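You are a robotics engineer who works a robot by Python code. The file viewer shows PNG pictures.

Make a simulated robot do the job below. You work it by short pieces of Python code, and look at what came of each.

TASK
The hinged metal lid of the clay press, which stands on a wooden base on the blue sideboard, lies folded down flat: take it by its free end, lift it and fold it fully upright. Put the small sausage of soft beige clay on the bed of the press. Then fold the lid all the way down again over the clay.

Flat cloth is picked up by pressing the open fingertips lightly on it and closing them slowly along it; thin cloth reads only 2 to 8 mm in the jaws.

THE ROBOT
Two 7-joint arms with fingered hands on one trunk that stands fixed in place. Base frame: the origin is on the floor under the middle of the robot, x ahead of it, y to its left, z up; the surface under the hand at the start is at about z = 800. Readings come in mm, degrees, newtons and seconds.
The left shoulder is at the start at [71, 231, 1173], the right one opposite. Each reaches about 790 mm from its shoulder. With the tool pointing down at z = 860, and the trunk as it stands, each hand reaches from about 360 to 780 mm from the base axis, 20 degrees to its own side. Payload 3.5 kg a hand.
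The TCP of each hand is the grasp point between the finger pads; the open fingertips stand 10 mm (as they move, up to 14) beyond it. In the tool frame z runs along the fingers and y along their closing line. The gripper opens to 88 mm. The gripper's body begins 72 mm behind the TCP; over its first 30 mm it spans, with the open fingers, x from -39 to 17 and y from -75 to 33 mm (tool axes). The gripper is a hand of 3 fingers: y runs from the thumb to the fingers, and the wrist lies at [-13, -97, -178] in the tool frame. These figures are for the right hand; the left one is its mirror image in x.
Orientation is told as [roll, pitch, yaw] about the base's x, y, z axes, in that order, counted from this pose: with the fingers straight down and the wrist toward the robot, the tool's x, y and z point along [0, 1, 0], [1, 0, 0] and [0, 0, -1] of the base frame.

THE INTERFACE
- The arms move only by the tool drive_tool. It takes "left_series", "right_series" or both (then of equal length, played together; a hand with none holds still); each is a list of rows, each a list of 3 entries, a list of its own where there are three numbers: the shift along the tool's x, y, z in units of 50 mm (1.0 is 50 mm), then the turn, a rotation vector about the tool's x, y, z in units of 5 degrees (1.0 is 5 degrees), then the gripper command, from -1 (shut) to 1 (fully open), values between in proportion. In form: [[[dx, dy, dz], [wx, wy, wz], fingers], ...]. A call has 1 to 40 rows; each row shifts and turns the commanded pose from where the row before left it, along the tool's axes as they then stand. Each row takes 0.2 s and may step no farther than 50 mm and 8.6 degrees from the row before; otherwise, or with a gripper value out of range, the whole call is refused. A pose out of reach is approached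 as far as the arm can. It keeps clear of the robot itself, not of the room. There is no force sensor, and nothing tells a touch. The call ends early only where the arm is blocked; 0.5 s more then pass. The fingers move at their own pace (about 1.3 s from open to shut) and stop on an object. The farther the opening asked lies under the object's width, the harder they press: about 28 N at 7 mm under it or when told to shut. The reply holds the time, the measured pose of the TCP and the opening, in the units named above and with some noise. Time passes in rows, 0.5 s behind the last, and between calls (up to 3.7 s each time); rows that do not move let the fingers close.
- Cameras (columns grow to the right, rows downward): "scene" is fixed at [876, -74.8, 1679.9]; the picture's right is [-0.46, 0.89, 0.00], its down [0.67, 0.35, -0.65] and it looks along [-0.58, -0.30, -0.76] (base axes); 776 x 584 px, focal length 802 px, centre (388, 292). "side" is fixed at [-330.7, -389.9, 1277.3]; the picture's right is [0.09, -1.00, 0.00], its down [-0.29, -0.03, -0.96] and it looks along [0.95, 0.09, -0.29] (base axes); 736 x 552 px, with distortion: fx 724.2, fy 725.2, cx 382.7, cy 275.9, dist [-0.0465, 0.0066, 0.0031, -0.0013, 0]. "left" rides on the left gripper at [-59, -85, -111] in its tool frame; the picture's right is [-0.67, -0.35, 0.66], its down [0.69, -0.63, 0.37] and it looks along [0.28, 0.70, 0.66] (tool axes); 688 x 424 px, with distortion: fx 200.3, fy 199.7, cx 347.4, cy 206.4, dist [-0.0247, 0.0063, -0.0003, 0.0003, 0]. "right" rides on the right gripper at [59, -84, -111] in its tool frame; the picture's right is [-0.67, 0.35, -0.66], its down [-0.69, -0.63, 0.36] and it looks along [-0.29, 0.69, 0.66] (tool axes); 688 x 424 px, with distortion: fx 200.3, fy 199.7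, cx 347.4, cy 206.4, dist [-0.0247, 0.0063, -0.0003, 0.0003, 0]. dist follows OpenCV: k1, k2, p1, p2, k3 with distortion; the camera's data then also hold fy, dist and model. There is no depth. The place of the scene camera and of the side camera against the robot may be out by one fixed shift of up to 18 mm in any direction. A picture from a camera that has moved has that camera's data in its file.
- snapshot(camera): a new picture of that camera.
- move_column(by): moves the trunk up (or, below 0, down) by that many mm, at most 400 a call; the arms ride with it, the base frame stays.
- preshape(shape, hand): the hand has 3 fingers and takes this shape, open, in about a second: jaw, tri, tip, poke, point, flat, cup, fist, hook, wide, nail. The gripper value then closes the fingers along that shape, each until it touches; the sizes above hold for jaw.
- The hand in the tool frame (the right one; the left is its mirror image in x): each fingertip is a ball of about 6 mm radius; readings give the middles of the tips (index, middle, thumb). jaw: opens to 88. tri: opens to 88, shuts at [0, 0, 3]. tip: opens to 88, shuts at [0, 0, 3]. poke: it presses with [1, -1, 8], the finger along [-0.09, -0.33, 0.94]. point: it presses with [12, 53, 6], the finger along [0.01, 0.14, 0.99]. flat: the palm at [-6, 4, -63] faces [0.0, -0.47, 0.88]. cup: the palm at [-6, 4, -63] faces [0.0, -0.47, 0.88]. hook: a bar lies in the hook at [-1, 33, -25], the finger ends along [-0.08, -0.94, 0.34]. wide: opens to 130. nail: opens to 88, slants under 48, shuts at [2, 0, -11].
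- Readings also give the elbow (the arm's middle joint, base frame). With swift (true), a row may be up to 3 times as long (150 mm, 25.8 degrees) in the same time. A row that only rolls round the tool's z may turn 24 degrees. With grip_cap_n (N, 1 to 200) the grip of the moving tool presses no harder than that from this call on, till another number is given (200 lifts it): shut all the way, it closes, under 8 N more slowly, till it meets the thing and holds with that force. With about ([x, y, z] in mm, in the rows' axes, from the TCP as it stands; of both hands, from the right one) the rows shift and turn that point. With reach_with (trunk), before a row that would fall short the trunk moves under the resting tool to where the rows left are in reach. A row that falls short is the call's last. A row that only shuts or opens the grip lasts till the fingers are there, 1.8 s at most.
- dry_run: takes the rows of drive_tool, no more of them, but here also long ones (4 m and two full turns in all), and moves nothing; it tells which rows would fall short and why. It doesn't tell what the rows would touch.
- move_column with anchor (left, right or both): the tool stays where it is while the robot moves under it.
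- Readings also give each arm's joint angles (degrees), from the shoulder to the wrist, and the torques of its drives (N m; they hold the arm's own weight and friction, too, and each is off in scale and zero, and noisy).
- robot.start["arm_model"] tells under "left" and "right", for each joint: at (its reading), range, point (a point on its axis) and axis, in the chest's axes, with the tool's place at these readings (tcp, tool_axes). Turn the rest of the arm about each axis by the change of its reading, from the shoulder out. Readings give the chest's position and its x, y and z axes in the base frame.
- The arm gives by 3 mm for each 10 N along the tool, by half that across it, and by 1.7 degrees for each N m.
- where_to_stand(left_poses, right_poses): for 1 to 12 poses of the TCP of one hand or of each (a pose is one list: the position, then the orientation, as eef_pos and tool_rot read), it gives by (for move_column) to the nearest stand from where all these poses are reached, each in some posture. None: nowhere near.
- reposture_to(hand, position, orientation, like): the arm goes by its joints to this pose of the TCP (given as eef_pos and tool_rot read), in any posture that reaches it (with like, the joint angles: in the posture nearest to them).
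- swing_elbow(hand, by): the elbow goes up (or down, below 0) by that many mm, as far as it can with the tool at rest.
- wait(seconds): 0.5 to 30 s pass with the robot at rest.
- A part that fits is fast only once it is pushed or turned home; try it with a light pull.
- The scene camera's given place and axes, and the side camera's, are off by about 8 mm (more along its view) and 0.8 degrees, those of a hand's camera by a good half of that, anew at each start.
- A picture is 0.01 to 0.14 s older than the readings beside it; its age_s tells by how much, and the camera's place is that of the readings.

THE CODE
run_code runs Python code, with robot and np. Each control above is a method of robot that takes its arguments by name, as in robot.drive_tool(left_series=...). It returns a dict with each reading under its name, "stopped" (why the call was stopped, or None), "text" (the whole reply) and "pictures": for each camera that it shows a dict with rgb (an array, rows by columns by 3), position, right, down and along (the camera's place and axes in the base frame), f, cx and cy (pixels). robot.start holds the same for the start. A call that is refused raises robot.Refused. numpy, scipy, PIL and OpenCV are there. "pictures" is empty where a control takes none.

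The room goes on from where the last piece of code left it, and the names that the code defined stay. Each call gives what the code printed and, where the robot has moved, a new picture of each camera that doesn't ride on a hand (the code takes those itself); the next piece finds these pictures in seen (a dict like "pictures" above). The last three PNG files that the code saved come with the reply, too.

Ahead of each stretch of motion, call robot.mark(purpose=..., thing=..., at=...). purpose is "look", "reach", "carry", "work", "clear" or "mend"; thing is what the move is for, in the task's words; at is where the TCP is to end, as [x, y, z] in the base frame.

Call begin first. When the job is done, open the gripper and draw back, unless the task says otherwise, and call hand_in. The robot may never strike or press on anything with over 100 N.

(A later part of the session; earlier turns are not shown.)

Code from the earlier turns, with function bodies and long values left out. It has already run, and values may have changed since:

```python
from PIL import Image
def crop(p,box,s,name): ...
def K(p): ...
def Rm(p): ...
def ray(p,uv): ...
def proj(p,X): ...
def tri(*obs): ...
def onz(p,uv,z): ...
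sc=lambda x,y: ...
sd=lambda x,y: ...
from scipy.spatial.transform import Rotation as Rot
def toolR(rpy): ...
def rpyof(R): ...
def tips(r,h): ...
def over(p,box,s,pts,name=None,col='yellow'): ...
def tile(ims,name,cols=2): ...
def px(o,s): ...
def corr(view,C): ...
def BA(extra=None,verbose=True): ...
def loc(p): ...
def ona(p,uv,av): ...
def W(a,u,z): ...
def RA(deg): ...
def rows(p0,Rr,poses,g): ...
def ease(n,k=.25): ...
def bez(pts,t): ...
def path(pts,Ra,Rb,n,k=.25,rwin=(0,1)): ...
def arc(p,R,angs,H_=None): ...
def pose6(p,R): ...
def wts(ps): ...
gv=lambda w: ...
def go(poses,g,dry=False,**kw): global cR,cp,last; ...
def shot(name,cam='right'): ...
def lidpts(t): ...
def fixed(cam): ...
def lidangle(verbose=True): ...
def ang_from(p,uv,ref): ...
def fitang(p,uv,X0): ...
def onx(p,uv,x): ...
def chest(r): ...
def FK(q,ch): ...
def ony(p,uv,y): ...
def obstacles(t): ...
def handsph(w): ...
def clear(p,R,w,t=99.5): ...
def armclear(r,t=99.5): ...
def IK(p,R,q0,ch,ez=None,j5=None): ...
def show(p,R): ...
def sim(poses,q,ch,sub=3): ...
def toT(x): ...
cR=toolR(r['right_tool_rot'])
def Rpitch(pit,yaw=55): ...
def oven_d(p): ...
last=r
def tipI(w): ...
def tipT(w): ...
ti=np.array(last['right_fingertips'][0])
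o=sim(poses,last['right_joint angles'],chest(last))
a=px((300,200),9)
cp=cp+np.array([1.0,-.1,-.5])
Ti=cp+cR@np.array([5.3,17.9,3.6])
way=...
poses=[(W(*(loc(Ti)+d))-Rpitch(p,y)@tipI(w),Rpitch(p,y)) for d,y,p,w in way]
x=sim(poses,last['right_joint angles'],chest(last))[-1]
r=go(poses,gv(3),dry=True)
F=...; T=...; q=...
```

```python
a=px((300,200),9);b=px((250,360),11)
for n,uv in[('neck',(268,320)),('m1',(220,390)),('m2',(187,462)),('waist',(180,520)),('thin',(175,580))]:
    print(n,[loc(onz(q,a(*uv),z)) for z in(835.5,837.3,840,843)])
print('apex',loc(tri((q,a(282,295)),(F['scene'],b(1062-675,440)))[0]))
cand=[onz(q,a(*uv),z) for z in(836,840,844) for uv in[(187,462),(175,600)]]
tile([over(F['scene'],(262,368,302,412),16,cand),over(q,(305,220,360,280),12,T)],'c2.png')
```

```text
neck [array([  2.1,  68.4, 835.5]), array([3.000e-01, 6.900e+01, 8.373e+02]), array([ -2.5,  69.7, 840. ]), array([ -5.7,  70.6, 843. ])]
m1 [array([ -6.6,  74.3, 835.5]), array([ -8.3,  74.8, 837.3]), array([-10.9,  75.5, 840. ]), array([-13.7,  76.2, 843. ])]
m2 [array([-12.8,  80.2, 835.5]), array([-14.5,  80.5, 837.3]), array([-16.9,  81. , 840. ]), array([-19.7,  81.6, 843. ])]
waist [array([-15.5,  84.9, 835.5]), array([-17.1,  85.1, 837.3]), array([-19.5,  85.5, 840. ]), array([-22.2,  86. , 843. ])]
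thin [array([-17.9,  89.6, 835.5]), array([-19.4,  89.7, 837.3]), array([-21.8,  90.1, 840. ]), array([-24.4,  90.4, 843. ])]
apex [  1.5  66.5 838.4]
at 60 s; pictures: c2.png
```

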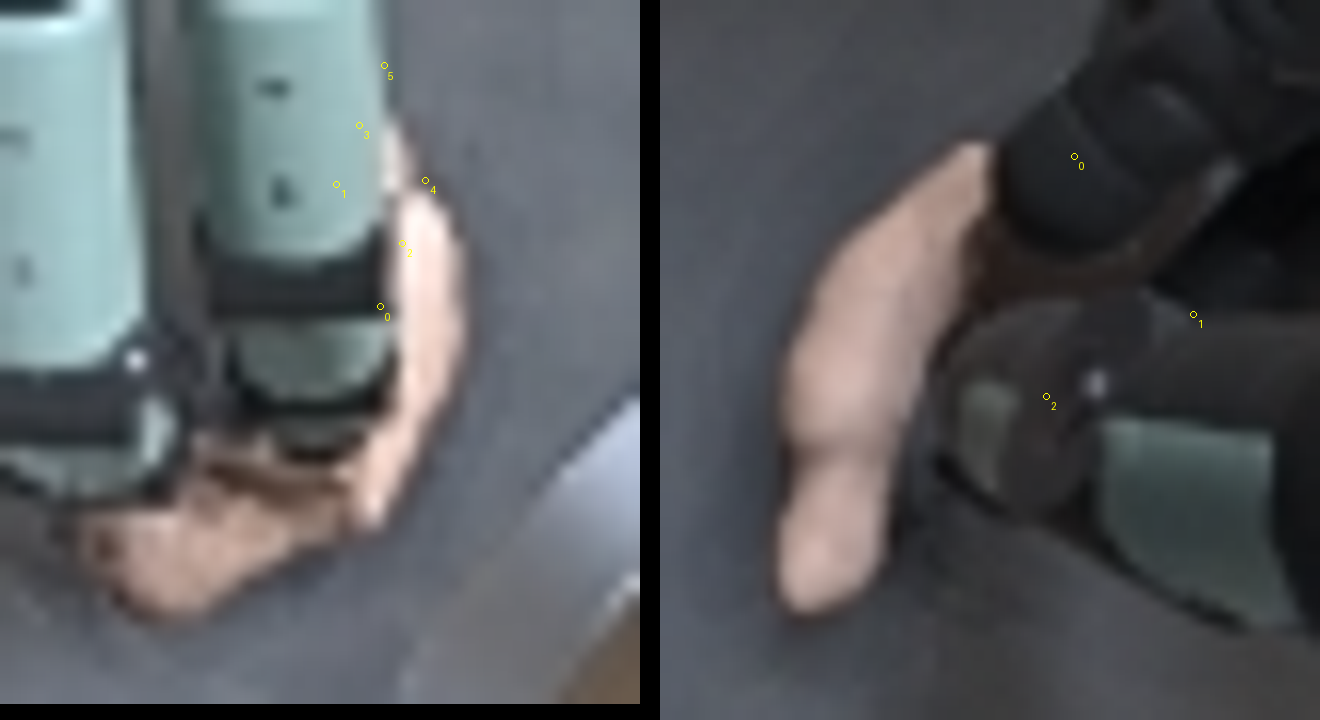

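```python
cp=cp+np.array([-.6,.1,.1])
ti=np.array(last['right_fingertips'][0]);tt=np.array(last['right_fingertips'][2])
Ti=loc(cp+cR@ti)
way=[((0,0,2),27,-3),((-1,0,4.5),26,2),((-3,0,5.5),23,5),((-6,0,5.5),19,6),((-9,0,5.5),16,6),((-10,0,4.5),15,5)]
poses=[(W(*(Ti+d))-Rpitch(p,y)@ti,Rpitch(p,y)) for d,y,p in way]
print([loc(p+R@tt).tolist() for (p,R) in poses])
nx=[(W(*(Ti+(-10,0,-2)))-Rpitch(-3,15)@ti,Rpitch(-3,15))]
o=sim(poses+nx,last['right_joint angles'],chest(last));print([(x[0].round(),x[1].round(),oven_d(x[1])) for x in o[-2:]],clear(*poses[-1],10))
r=go(poses+nx,gv(3),dry=True)
if 'every row' in r['text'] and min(oven_d(x[1]) for x in o)>84:
    go(poses,gv(3)); T=tips(last,'right');print([loc(t) for t in T])
    q=shot('r26');F=lidangle()
    tile([over(q,(300,205,370,285),9,[W(T_[0],T_[1],z) for T_ in [loc(T[2])] for z in(832,836.5,840,844)]),over(F['scene'],(262,362,307,412),14,T),over(F['side'],(450,420,520,480),9,T)],'c3.png')
```

```text
[[-8.7, 86.1, 851.3], [-9.9, 85.9, 855.3], [-12.5, 85.3, 857.1], [-16.4, 84.5, 857.4], [-20.1, 83.9, 857.4], [-21.4, 83.8, 856.1]]
[(array([-55.,  95.,  52., 120., 101., -47.,  21.]), array([  61., -535., 1129.]), 131), (array([-54.,  91.,  48., 123.,  93., -36.,  18.]), array([  37., -536., 1116.]), 108)] (48, 3)
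every row is in reach
right fingertips at the last pose, as now bent (base frame): [[407.0, -425.0, 847.0], [410.0, -439.0, 846.0], [393.0, -434.0, 848.0]]
stopped None t 61.8 pos [400.0, -430.9, 856.9] err [-0.7  0.3 -0.3] [-0.   0.1  0.2] open 3.9
  right_joint angles [-48.0, 93.0, 49.1, 121.2, 101.6, -51.5, 22.3]
  right_joint torques [2.0, 4.63, 5.81, -0.43, -0.02, 0.29, 0.03]
  right_elbow [52.5, -536.8, 1114.8]
  right_fingertips [[5.1, 8.4, 3.3], [-8.4, 8.3, 3.9], [-0.2, -8.2, 1.8]]
  chest position [46.2, -1.6, 1065.7]
[array([-10.5,  71. , 852.9]), array([ -3.9,  82.8, 852.3]), array([-22.1,  83.7, 855.8])]
at 62 s; pictures: scene, side, c3.png
```

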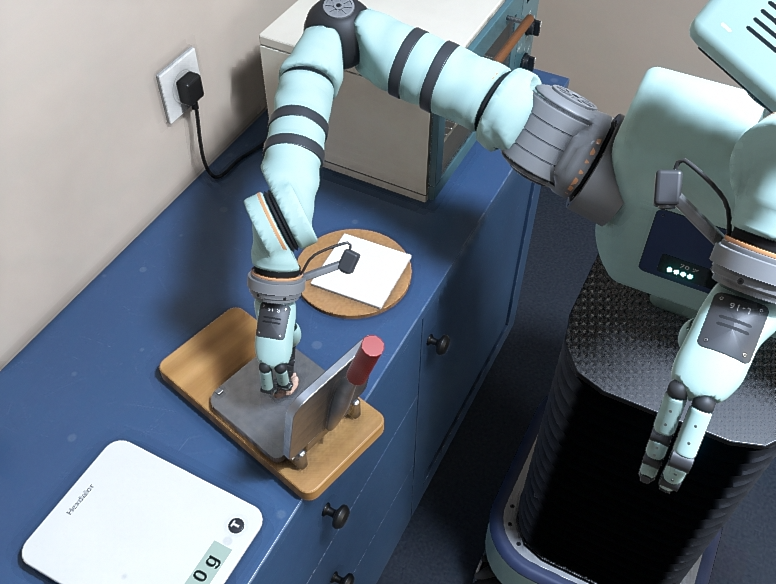

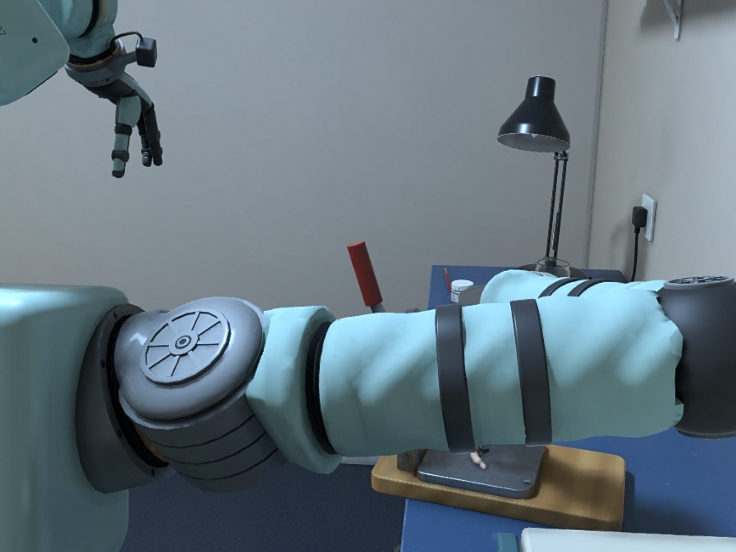

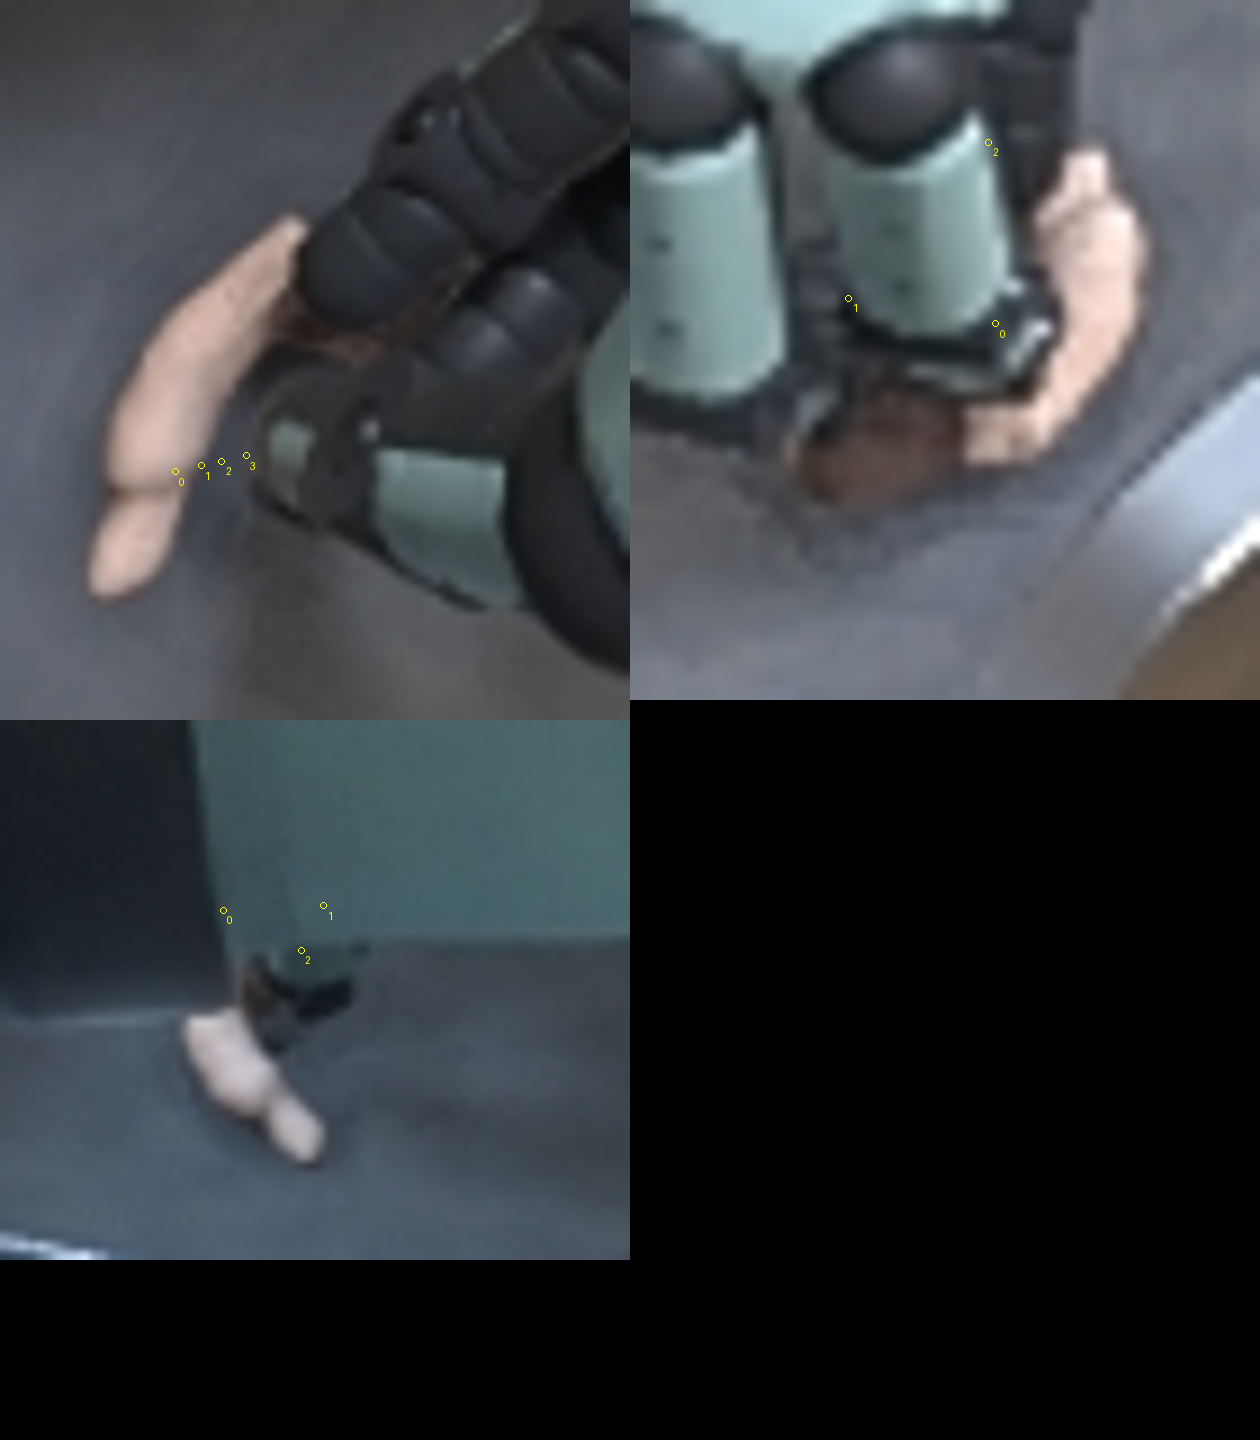

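```python
a=px((300,205),9);b=px((262,362),14);c=px((450,420),9)
for n,o1,o2,o3 in[('m1',(200,350),(1095-630,320),None),('m2',(157,440),(1092-630,250),(238,1075-720)),('waist',(143,495),None,(268,1100-720)),('thin',(120,565),(1085-630,175),(300,1137-720)),('apex',(287,232),(1035-630,435),None)]:
    ob=[(q,a(*o1))]+([(F['scene'],b(*o2))] if o2 else [])+([(F['side'],c(*o3))] if o3 else [])
    x=tri(*ob);print(n,x[1],loc(x[0]),toT(x[0]))
print('nail',[ (loc(x[0]),toT(x[0]),x[1]) for x in [tri((q,a(255,495)),(F['side'],c(277,1000-720))),tri((q,a(310,528)),(F['side'],c(345,1003-720)))]])
```

```text
m1 [1.2, 1.2] [-21.3  72.6 840.9] [ 9.  -0.7 16.1]
m2 [1.2, 0.5, 0.9] [-27.3  78.2 839.5] [ 7.1 -8.5 18.2]
waist [0.7, 0.7] [-30.7  82.6 839.2] [  5.  -13.6  19. ]
thin [1.1, 1.0, 0.1] [-33.7  87.  836.2] [  2.6 -18.1  22.4]
apex [0.8, 0.8] [ -8.5  66.3 842.8] [ 8.2 13.3 13. ]
nail [(array([-30.3,  84. , 854. ]), array([  3.6, -15.3,   4.3]), [1.6, 1.6]), (array([-23.4,  90.2, 850.6]), array([ -5.2, -12.1,   7.4]), [0.5, 0.5])]
at 62 s; pictures: none, as the robot has not moved
```

```python
cp=cp+np.array([-.4,.2,-.2])
ti=np.array(last['right_fingertips'][0]);tt=np.array(last['right_fingertips'][2])
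Ti=loc(cp+cR@ti);print(Ti)
for yf in(-5,-10):
    way=[((0,0,0),15+(yf-15)*s,5) for s in(.15,.45,.75,1)]+[((0,0,-2),yf,1),((0,0,-4.5),yf,-3),((0,0,-5.5),yf,-5)]
    poses=[(W(*(Ti+d))-Rpitch(p,y)@ti,Rpitch(p,y)) for d,y,p in way]
    print([loc(p+R@tt).tolist() for (p,R) in poses[3:]])
    o=sim(poses,last['right_joint angles'],chest(last));print([(x[0].round(),x[1].round(),oven_d(x[1])) for x in (o[3],o[-1])],clear(*poses[-1],10))
    go(poses,gv(3),dry=True)
```

```text
[-10.1  71.  853. ]
[[-25.4, 78.9, 855.9], [-25.6, 78.9, 852.8], [-25.7, 78.9, 849.1], [-25.7, 79.0, 847.5]]
[(array([-50.,  94.,  50., 126.,  85., -57.,  59.]), array([  59., -536., 1119.]), 121), (array([-48.,  88.,  44., 132.,  66., -50.,  65.]), array([  29., -537., 1096.]), 87)] (47, 10)
every row is in reach
right fingertips at the last pose, as now bent (base frame): [[407.0, -425.0, 849.0], [406.0, -439.0, 848.0], [391.0, -429.0, 848.0]]
[[-26.1, 77.5, 855.9], [-26.2, 77.6, 852.8], [-26.3, 77.6, 849.1], [-26.3, 77.6, 847.5]]
[(array([-50.,  95.,  50., 128.,  82., -60.,  68.]), array([  62., -536., 1121.]), 124), (array([-48.,  89.,  44., 133.,  62., -54.,  75.]), array([  35., -537., 1101.]), 93)] (38, 10)
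every row is in reach
right fingertips at the last pose, as now bent (base frame): [[407.0, -425.0, 848.0], [405.0, -439.0, 847.0], [390.0, -427.0, 848.0]]
at 62 s; pictures: scene, side
```

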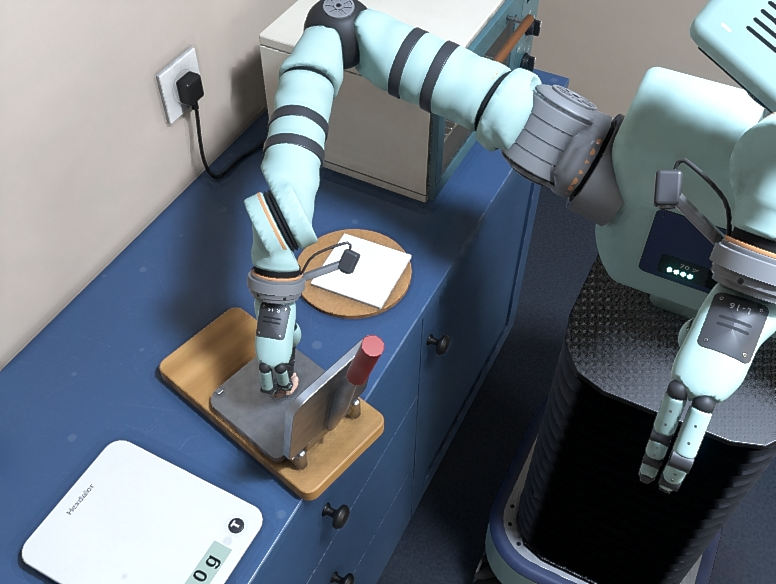

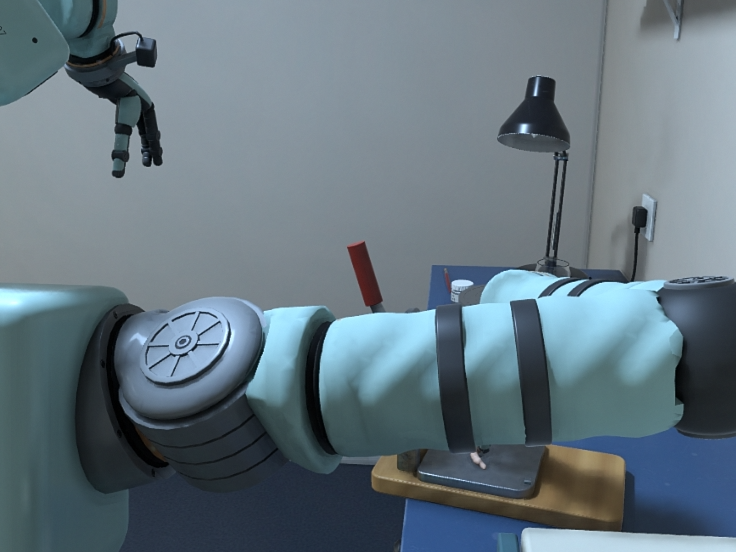

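```python
go(poses[:4],gv(3)); T=tips(last,'right');print([loc(t) for t in T])
q=shot('r27');F=lidangle()
tile([over(q,(300,205,370,285),9,[W(T_[0],T_[1],z) for T_ in [loc(T[2])] for z in(832,836.5,840,844)]),over(F['scene'],(262,362,307,412),14,T),over(F['side'],(450,420,520,480),9,T)],'c1.png')
```

```text
stopped None t 63.0 pos [398.8, -426.9, 858.4] err [0.8 0.7 1.4] [-0.2 -0.3 -0.1] open 3.9
  right_joint angles [-46.1, 93.5, 48.2, 128.7, 82.7, -62.3, 68.0]
  right_joint torques [2.21, 4.69, 5.25, -0.08, -0.15, 0.22, -0.04]
  right_elbow [54.6, -539.6, 1111.2]
  right_fingertips [[5.1, 8.4, 3.3], [-8.4, 8.3, 3.9], [-0.2, -8.2, 1.8]]
  chest position [46.3, -1.4, 1065.7]
[array([ -9.4,  70.1, 854.4]), array([ -8.6,  83.6, 853.9]), array([-25.4,  76.7, 857.3])]
at 63 s; pictures: scene, side, c1.png
```

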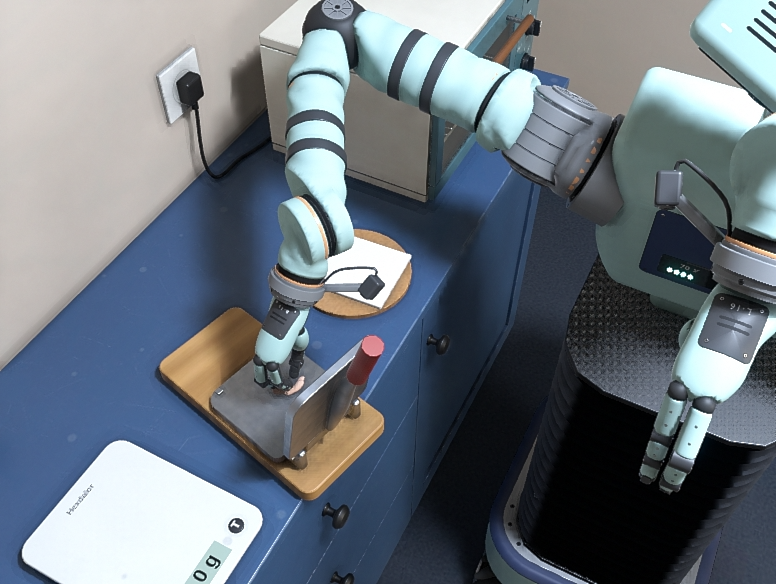

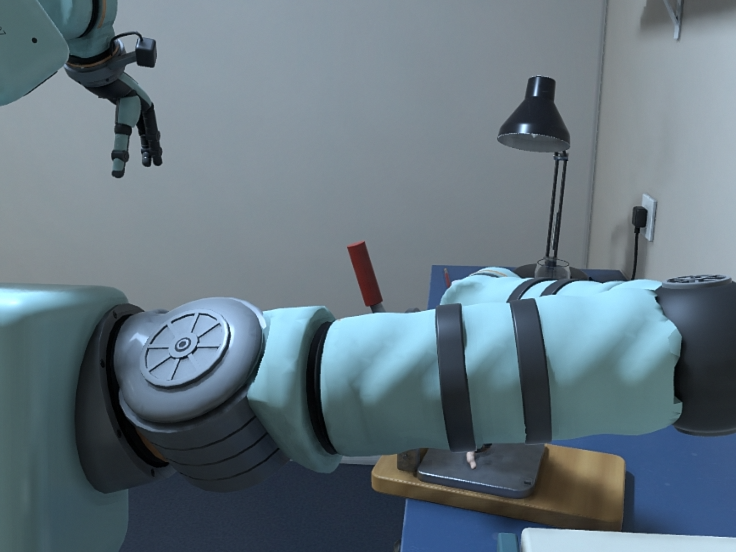

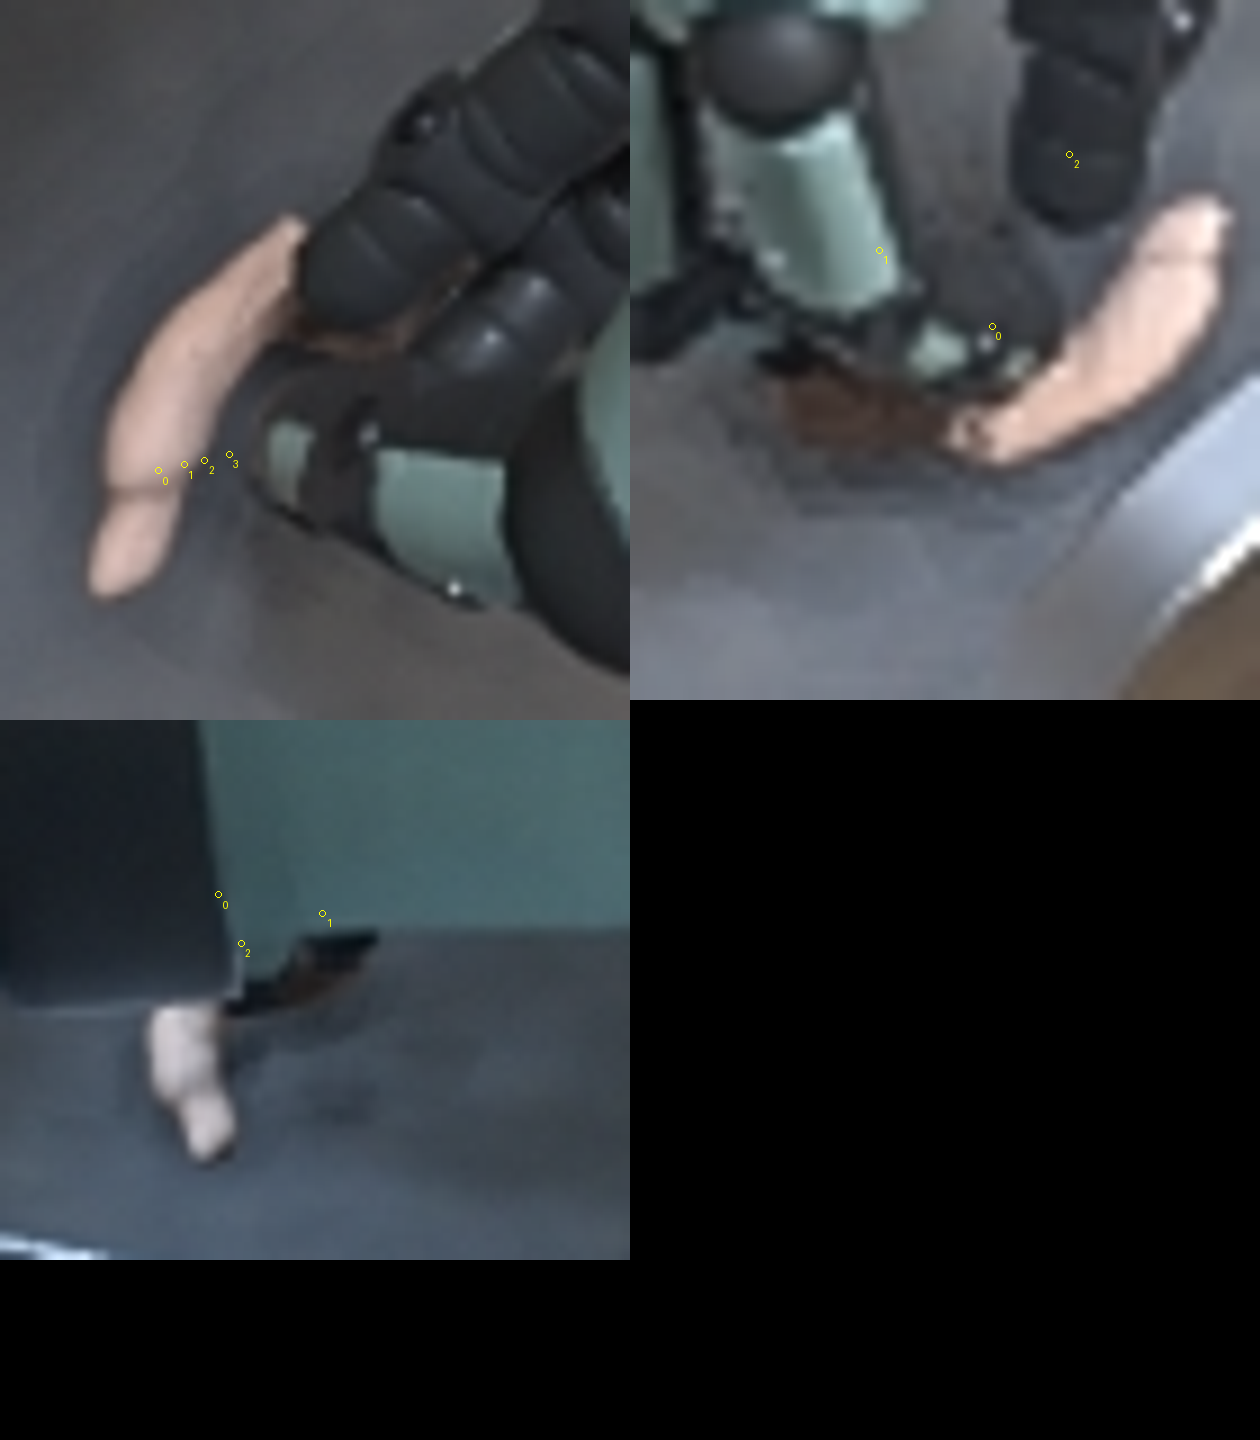

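```python
for n,o1,o2,o3 in[('m2',(157,440),(1165-630,305),(183,1065-720)),('thin',(120,565),(1192-630,222),(207,1135-720)),('apex',(287,232),(990-630,440),None),('thick',(385,320),(850-630,410),(320,975-720))]:
    ob=[(q,a(*o1))]+([(F['scene'],b(*o2))] if o2 else [])+([(F['side'],c(*o3))] if o3 else [])
    x=tri(*ob);print(n,x[1],loc(x[0]),toT(x[0]))
def boost(im,g=.6): return Image.fromarray((255*(np.asarray(im)/255.)**g).astype('uint8'))
acc={k:np.mean([robot.snapshot(camera=k)['pictures'][k]['rgb'].astype(float) for i in range(5)],0).astype('uint8') for k in('scene','side','right')}
def av(k,p): d=dict(p);d['rgb']=acc[k];return d
tile([boost(over(av('scene',F['scene']),(250,355,315,405),12,[])),boost(over(av('side',F['side']),(455,432,510,475),14,[])),boost(over(av('right',q),(310,210,375,260),12,[]))],'c2.png')
```

```text
m2 [1.6, 1.5, 0.2] [-27.5  70.3 839.6] [ 6.3 -8.4 19.5]
thin [1.3, 0.9, 0.4] [-36.7  76.  836.2] [  1.4 -17.6  23.7]
apex [0.6, 0.6] [ -5.2  68.  844. ] [ 6.9 13.6 13.3]
thick [1.3, 1.2, 0.3] [ -1.   82.3 840.2] [-7.6 17.  16.9]
at 63 s; pictures: c2.png
```

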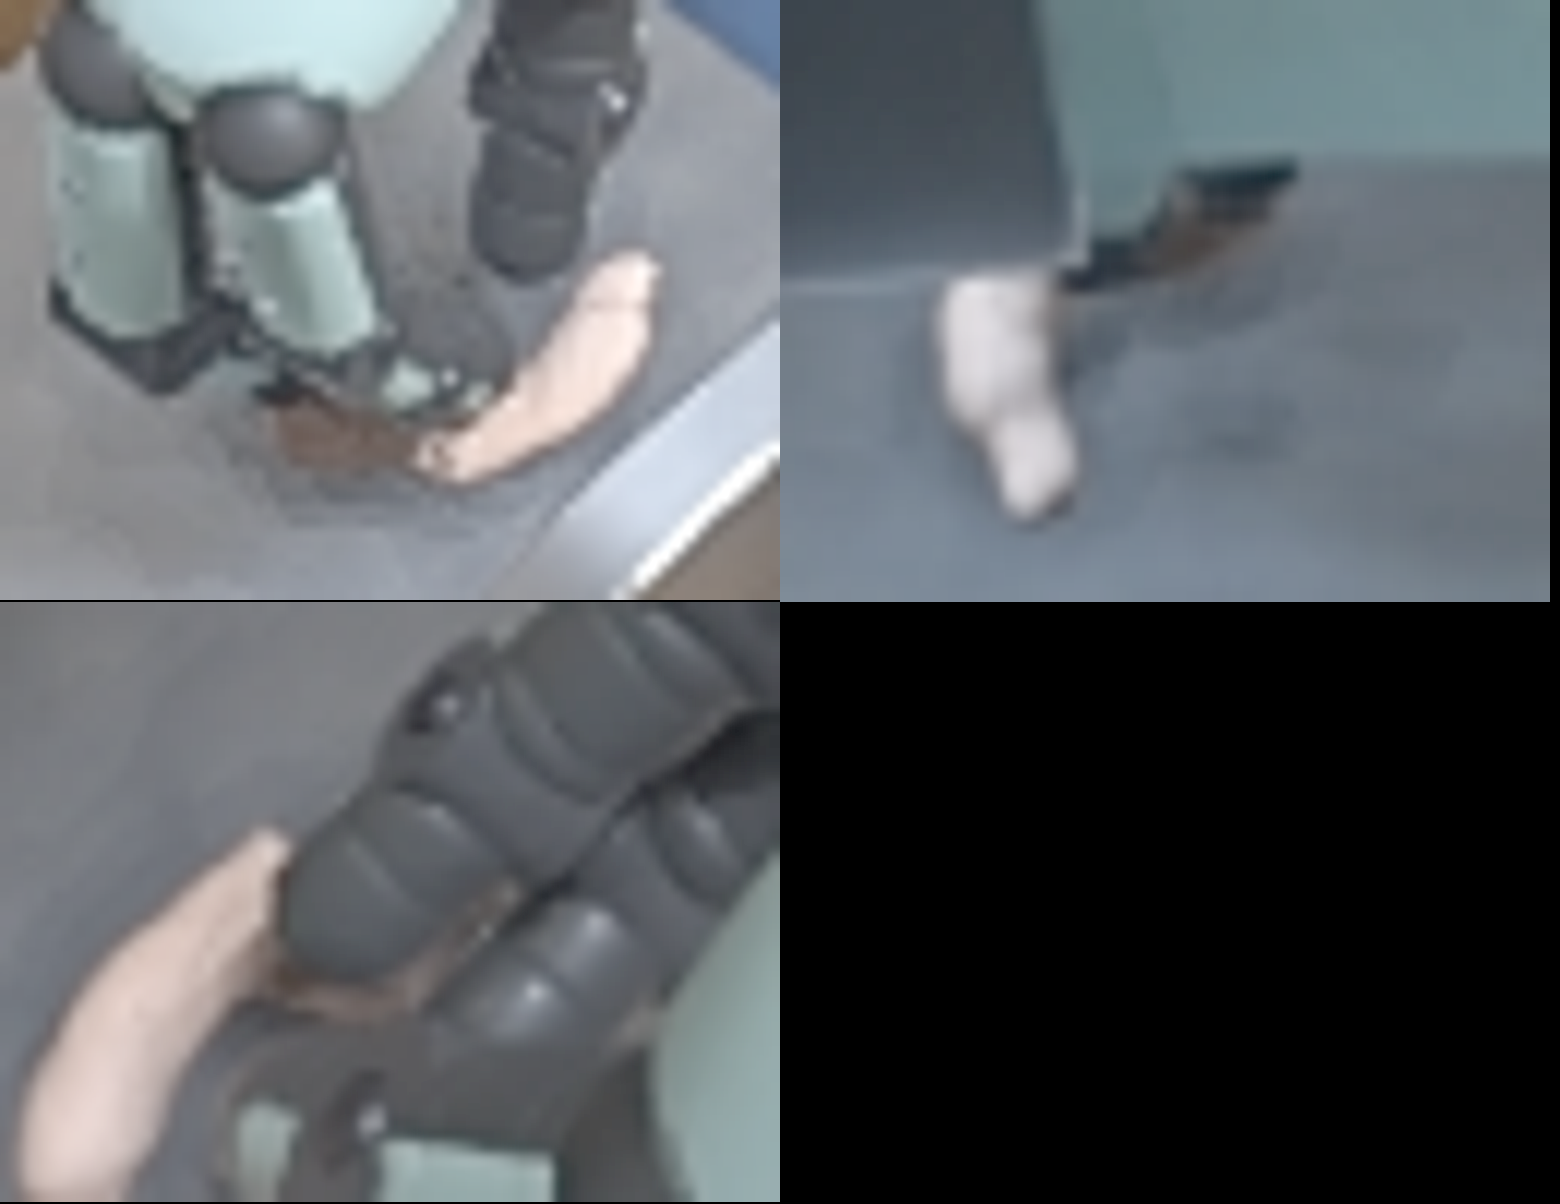

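```python
def Rpr(pit,yaw,rol=0): return Rpitch(pit,yaw)@Rot.from_rotvec([0,np.radians(rol),0]).as_matrix()
tm=np.array(last['right_fingertips'][1])
print([(r_,(Rpr(0,0,r_)@(tm-ti)).round(1)) for r_ in(-6,6)])
cp=cp+np.array([.4,.4,.7]);Ti=loc(cp+cR@ti);print(Ti)
def oven_d(p): return round(float(np.hypot(max(p[0]+15,0),max(p[2]-1012,0))))
def plan(y1,rol):
    n=int(np.ceil((y1+10)/7.0));way=[]
    for s in ease(n+1,.2): way.append((Ti+(np.array([7,72,854])-Ti)*s,-10+(y1+10)*s,5,rol*s))
    way+=[((7,72,851.5),y1,5,rol),((7,72,850),y1,5,rol)]
    way+=[((7-1.5*s,72+2*s,850),y1-24*s,5,rol) for s in(.12,.37,.63,.88,1)]
    n1=len(way)
    way+=[((5.5,74,849),y1-24,-1,rol),((5.5,74,848),y1-24,-6,rol),((5.5,74,847.3),y1-24,-10,rol)]
    return [(W(*w)-Rpr(p,y,r_)@ti,Rpr(p,y,r_)) for w,y,p,r_ in way],n1
for y1 in(15,35,55):
  for rol in(0,-6,6):
    ps,n1=plan(y1,rol);o=sim(ps,last['right_joint angles'],chest(last))
    print(y1,rol,o[-1][0].round(),o[-1][1].round(),min(oven_d(x[1]) for x in o),min(clear(*p,10)[0] for p in ps))
```

```text
[(-6, array([ -0.1, -13.5,   0.8])), (6, array([ -0.1, -13.4,  -2. ]))]
[ -9.8  70.5 853.7]
15 0 [-42.  86.  38. 132.  55. -51.  74.] [  30. -538. 1081.] 83 23
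15 -6 [-43.  91.  38. 134.  51. -58.  82.] [  47. -539. 1096.] 105 13
15 6 [-41.  83.  38. 130.  61. -44.  66.] [  18. -537. 1071.] 68 31
35 0 [-41.  83.  39. 124.  83. -36.  24.] [  19. -537. 1072.] 69 29
35 -6 [-41.  84.  39. 127.  70. -40.  35.] [  20. -537. 1072.] 70 28
35 6 [-40.  83.  38. 120.  98. -35.  12.] [  20. -537. 1070.] 67 29
55 0 [-33.  83.  34. 113. 122. -44. -23.] [  33. -539. 1058.] 66 28
55 -6 [-36.  83.  37. 118. 110. -39. -17.] [  25. -538. 1061.] 63 28
55 6 [-30.  84.  31. 109. 133. -49. -27.] [  42. -540. 1057.] 72 28
at 63 s; pictures: none, as the robot has not moved
```

```python
y1,rol=18,-5;way=[]
for s in ease(5,.2): way.append((Ti+(np.array([7,76,854])-Ti)*s,-10+(y1+10)*s,5,rol*s))
way+=[((7,76,851.5),y1,5,rol),((7,76,850),y1,5,rol)]
way+=[((7-1.5*s,76+2*s,850),y1-24*s,5,rol) for s in(.12,.37,.63,.88,1)]
ps=[(W(*w)-Rpr(p,y,r_)@ti,Rpr(p,y,r_)) for w,y,p,r_ in way]
nx=[(W(5.5,78,847.3)-Rpr(-10,-6,rol)@ti,Rpr(-10,-6,rol))]
o=sim(ps+nx,last['right_joint angles'],chest(last));print(o[-1][1].round(),min(oven_d(x[1]) for x in o),[clear(*p,10)[0] for p in ps+nx])
r=go(ps+nx,gv(3),dry=True)
if 'every row' in r['text']:
    go(ps,gv(3)); T=tips(last,'right');print([loc(t) for t in T])
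    q=shot('r28');F=lidangle()
    tile([over(q,(300,205,370,285),9,[W(T_[0],T_[1],z) for T_ in [loc(T[2])] for z in(832,836.5,840,844)]),over(F['scene'],(250,367,300,417),13,T),over(F['side'],(450,420,520,480),9,T)],'c3.png')
```

```text
[  34. -538. 1085.] 88 [30, 39, 49, 51, 49, 49, 49, 50, 48, 38, 28, 23, 38]
every row is in reach
right fingertips at the last pose, as now bent (base frame): [[420.0, -436.0, 848.0], [418.0, -450.0, 848.0], [403.0, -440.0, 846.0]]
stopped None t 65.6 pos [411.7, -439.1, 855.3] err [ 0.  -0.5  0.9] [-0.  -0.2 -0.1] open 3.9
  right_joint angles [-45.8, 97.3, 46.3, 125.5, 81.2, -60.7, 63.0]
  right_joint torques [3.06, 4.68, 5.45, -0.46, -0.17, 0.11, 0.0]
  right_elbow [75.1, -537.7, 1123.5]
  right_fingertips [[5.1, 8.4, 3.3], [-8.4, 8.3, 3.9], [-0.2, -8.2, 1.8]]
  chest position [46.4, -1.3, 1068.4]
[array([  5.7,  78.5, 850.9]), array([  7.6,  91.9, 851.5]), array([ -9.8,  86. , 854.2])]
at 66 s; pictures: scene, side, c3.png
```

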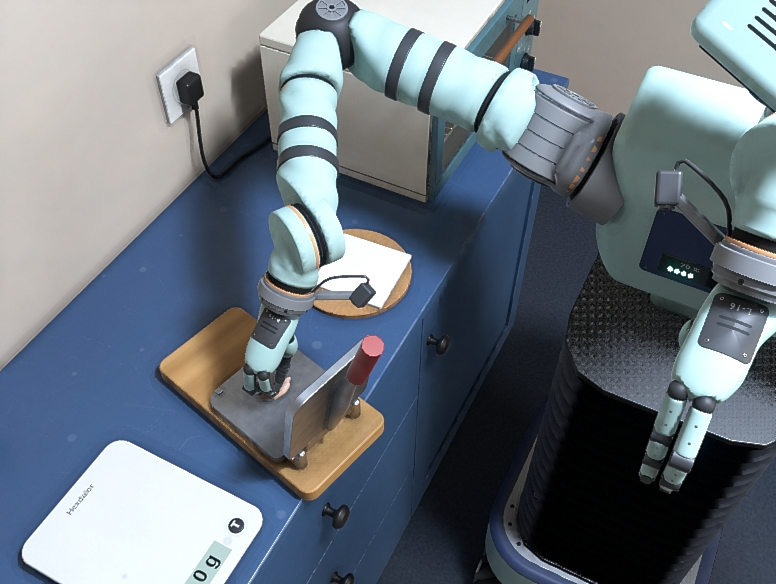

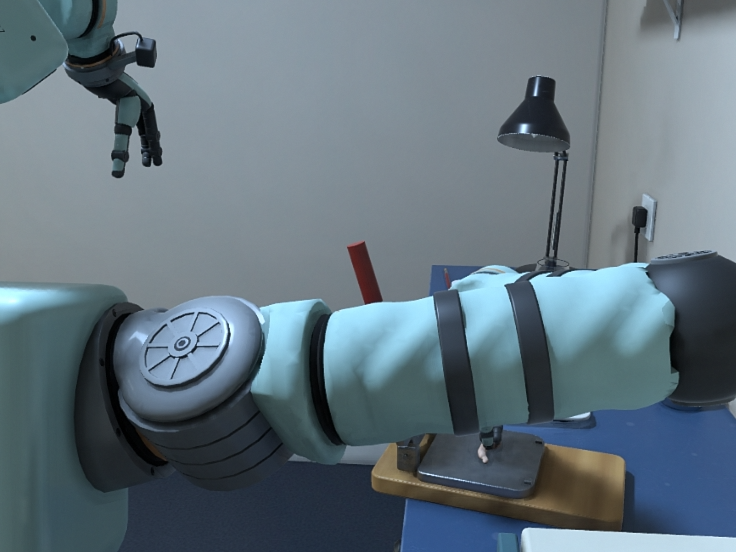

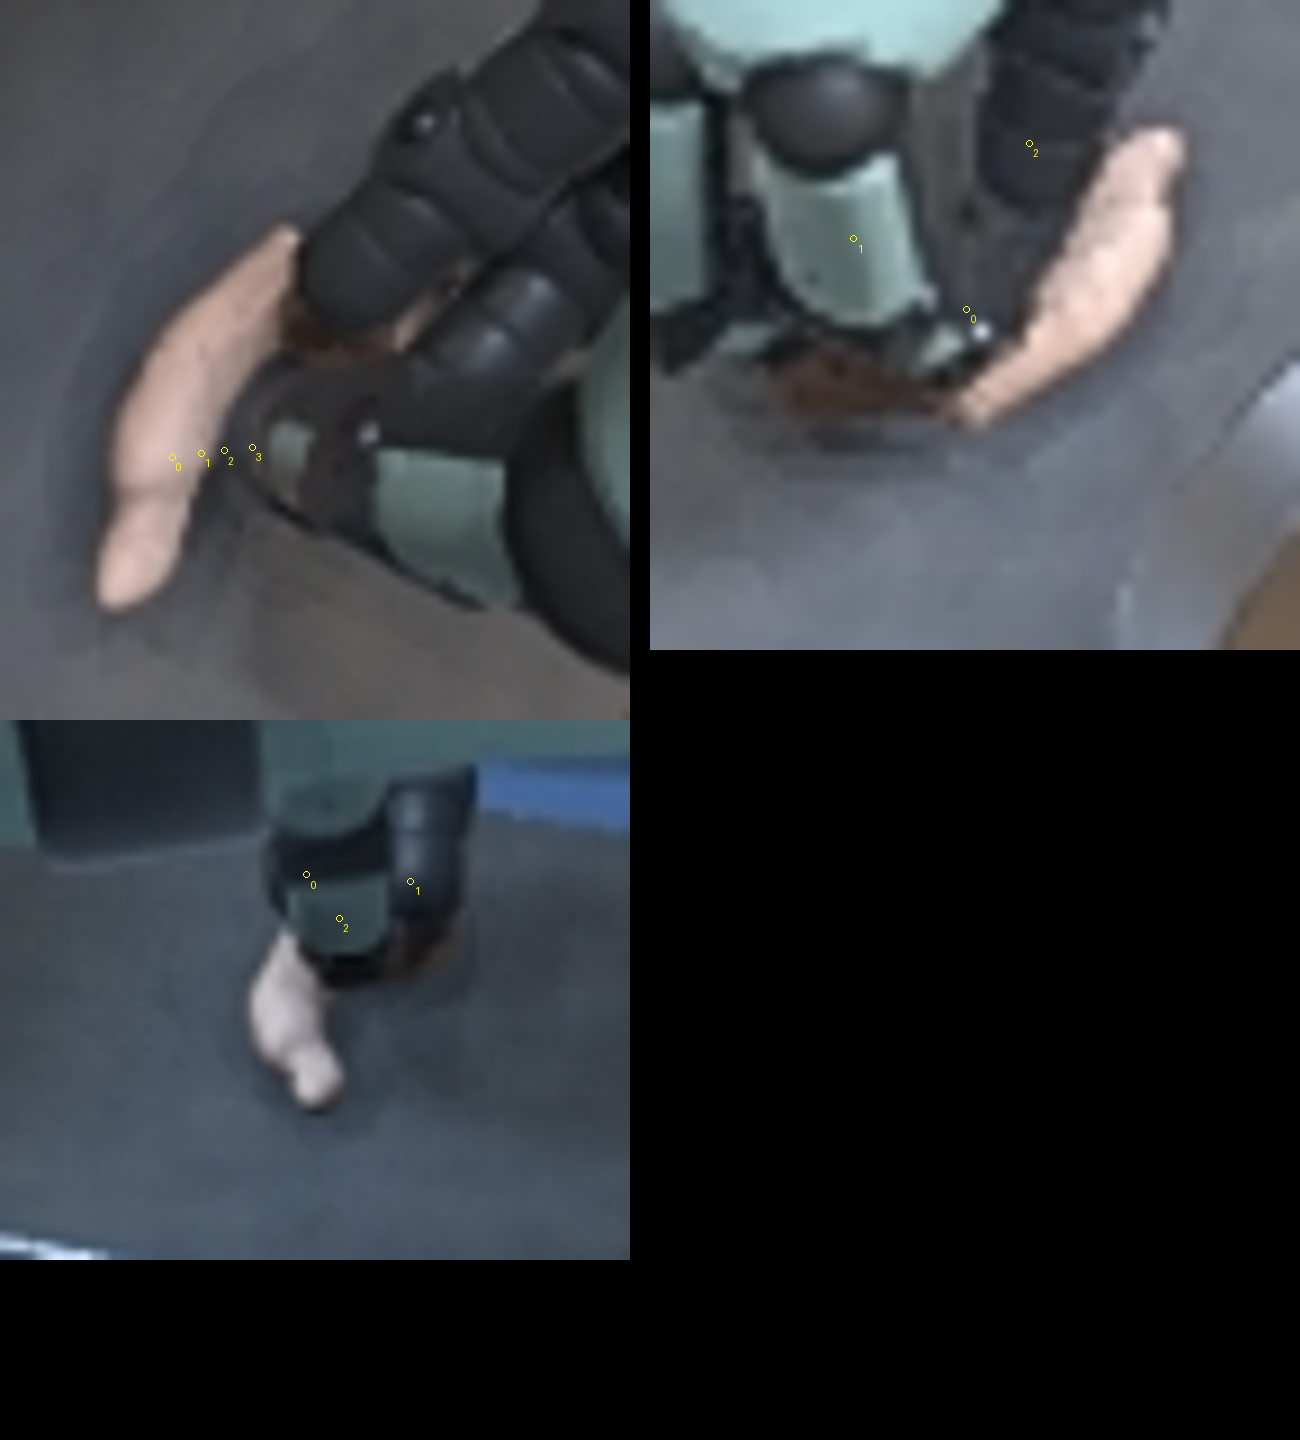

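```python
a=px((300,205),9);b=px((250,367),13);c=px((450,420),9)
CP={}
for n,o1,o2,o3 in[('m2',(165,440),(1105-650,265),(287,1015-720)),('waist',(152,497),None,(305,1050-720)),('thin',(132,570),(1150-650,165),(317,1080-720)),('apex',(283,243),(968-650,410),None)]:
    ob=[(q,a(*o1))]+([(F['scene'],b(*o2))] if o2 else [])+([(F['side'],c(*o3))] if o3 else [])
    x=tri(*ob);CP[n]=toT(x[0]);print(n,x[1],loc(x[0]),toT(x[0]))
print('nail edge',ona(F['side'],c(322,985-720),-10),ona(F['side'],c(375,985-720),-10),'thumb mid',ona(F['side'],c(341,920-720),-12))
cp=cp+np.array([0,-.3,.5]);Ti=loc(cp+cR@ti)
for rol,pit,yw in((-12,-9,0),(-12,-9,6),(-15,-9,6)):
    R=Rpr(pit,yw,rol);p=W(5.7,80,849)-R@tipI(9)
    x=sim([(p,R)],last['right_joint angles'],chest(last))[-1]
    print(rol,pit,yw,x[0].round(),x[1].round(),oven_d(x[1]),clear(p,R,10),loc(p+R@tipT(9)))
```

```text
m2 [1.6, 1.3, 1.1] [-12.1  80.3 839.1] [ 7.1 -8.4 16.4]
waist [0.0, 0.0] [-17.6  83.9 839.1] [  4.3 -14.4  17.2]
thin [1.0, 1.2, 0.3] [-22.7  86.3 837.8] [  2.8 -19.6  19. ]
apex [0.3, 0.3] [  9.   77.  839.4] [ 7.1 12.8 14.3]
nail edge [-10.   84.2 844.3] [-10.   91.1 845.7] thumb mid [-12.   86.6 855.2]
-12 -9 0 [-44.  89.  39. 134.  52. -55.  68.] [  39. -538. 1095.] 99 (43, 10) [-14.8  89.9 847.6]
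-12 -9 6 [-44.  87.  40. 132.  55. -48.  55.] [  29. -537. 1089.] 88 (55, 10) [-13.7  92.  847.6]
-15 -9 6 [-44.  88.  39. 133.  51. -51.  60.] [  34. -538. 1092.] 93 (52, 10) [-13.8  91.9 847.8]
at 66 s; pictures: none, as the robot has not moved
```

```python
way=[((5.7,80,851),3,-5,-8,7),((5.7,81,851),0,-4,-12,10),((5.7,81,850.5),-3.5,-3,-15,10),((5.7,81,849.5),-7,-3,-15,10),((5.7,81,848.5),-10,-3,-15,10),((5.7,81,848),-11,-3,-15,10)]
ps=[(W(*w)-Rpr(p,y,r_)@tipI(w_),Rpr(p,y,r_)) for w,p,y,r_,w_ in way]
o=sim(ps,last['right_joint angles'],chest(last));print(o[-1][0].round(),o[-1][1].round(),min(oven_d(x[1]) for x in o),[clear(*p,10)[0] for p in ps],loc(ps[-1][0]+ps[-1][1]@tipT(10)))
r=go(ps,gv(10),dry=True)
if 'every row' in r['text'] and min(oven_d(x[1]) for x in o)>88:
    go(ps,gv(10)); T=tips(last,'right');print([loc(t) for t in T])
    q=shot('r29');F=lidangle()
    tile([over(q,(300,205,370,285),9,[W(T_[0],T_[1],z) for T_ in [loc(T[2])] for z in(832,836.5,840,844)]),over(F['scene'],(250,367,300,417),13,T),over(F['side'],(450,420,520,480),9,T)],'c1.png')
```

```text
[-44.  91.  36. 136.  44. -61.  80.] [  48. -539. 1101.] 109 [24, 26, 29, 33, 36, 37] [-16.3  89.9 845.8]
every row is in reach
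right fingertips at the last pose, as now bent (base frame): [[416.0, -438.0, 848.0], [415.0, -452.0, 850.0], [400.0, -442.0, 847.0]]
stopped None t 67.3 pos [407.0, -441.9, 849.5] err [-0.4 -1.5 -1.1] [-0.  -0.1 -0.2] open 10.8
  right_joint angles [-43.3, 90.3, 36.6, 136.8, 45.0, -61.5, 79.4]
  right_joint torques [1.4, 5.27, 4.56, 0.34, -0.16, 0.13, 0.01]
  right_elbow [42.4, -539.2, 1096.9]
  right_fingertips [[5.0, 11.3, 2.6], [-8.7, 11.2, 4.4], [-0.4, -12.4, 1.3]]
  chest position [46.2, -1.4, 1068.5]
[array([  5.3,  81.9, 847.9]), array([  7.5,  95.5, 849.7]), array([-17. ,  91.3, 846. ])]
at 67 s; pictures: scene, side, c1.png
```

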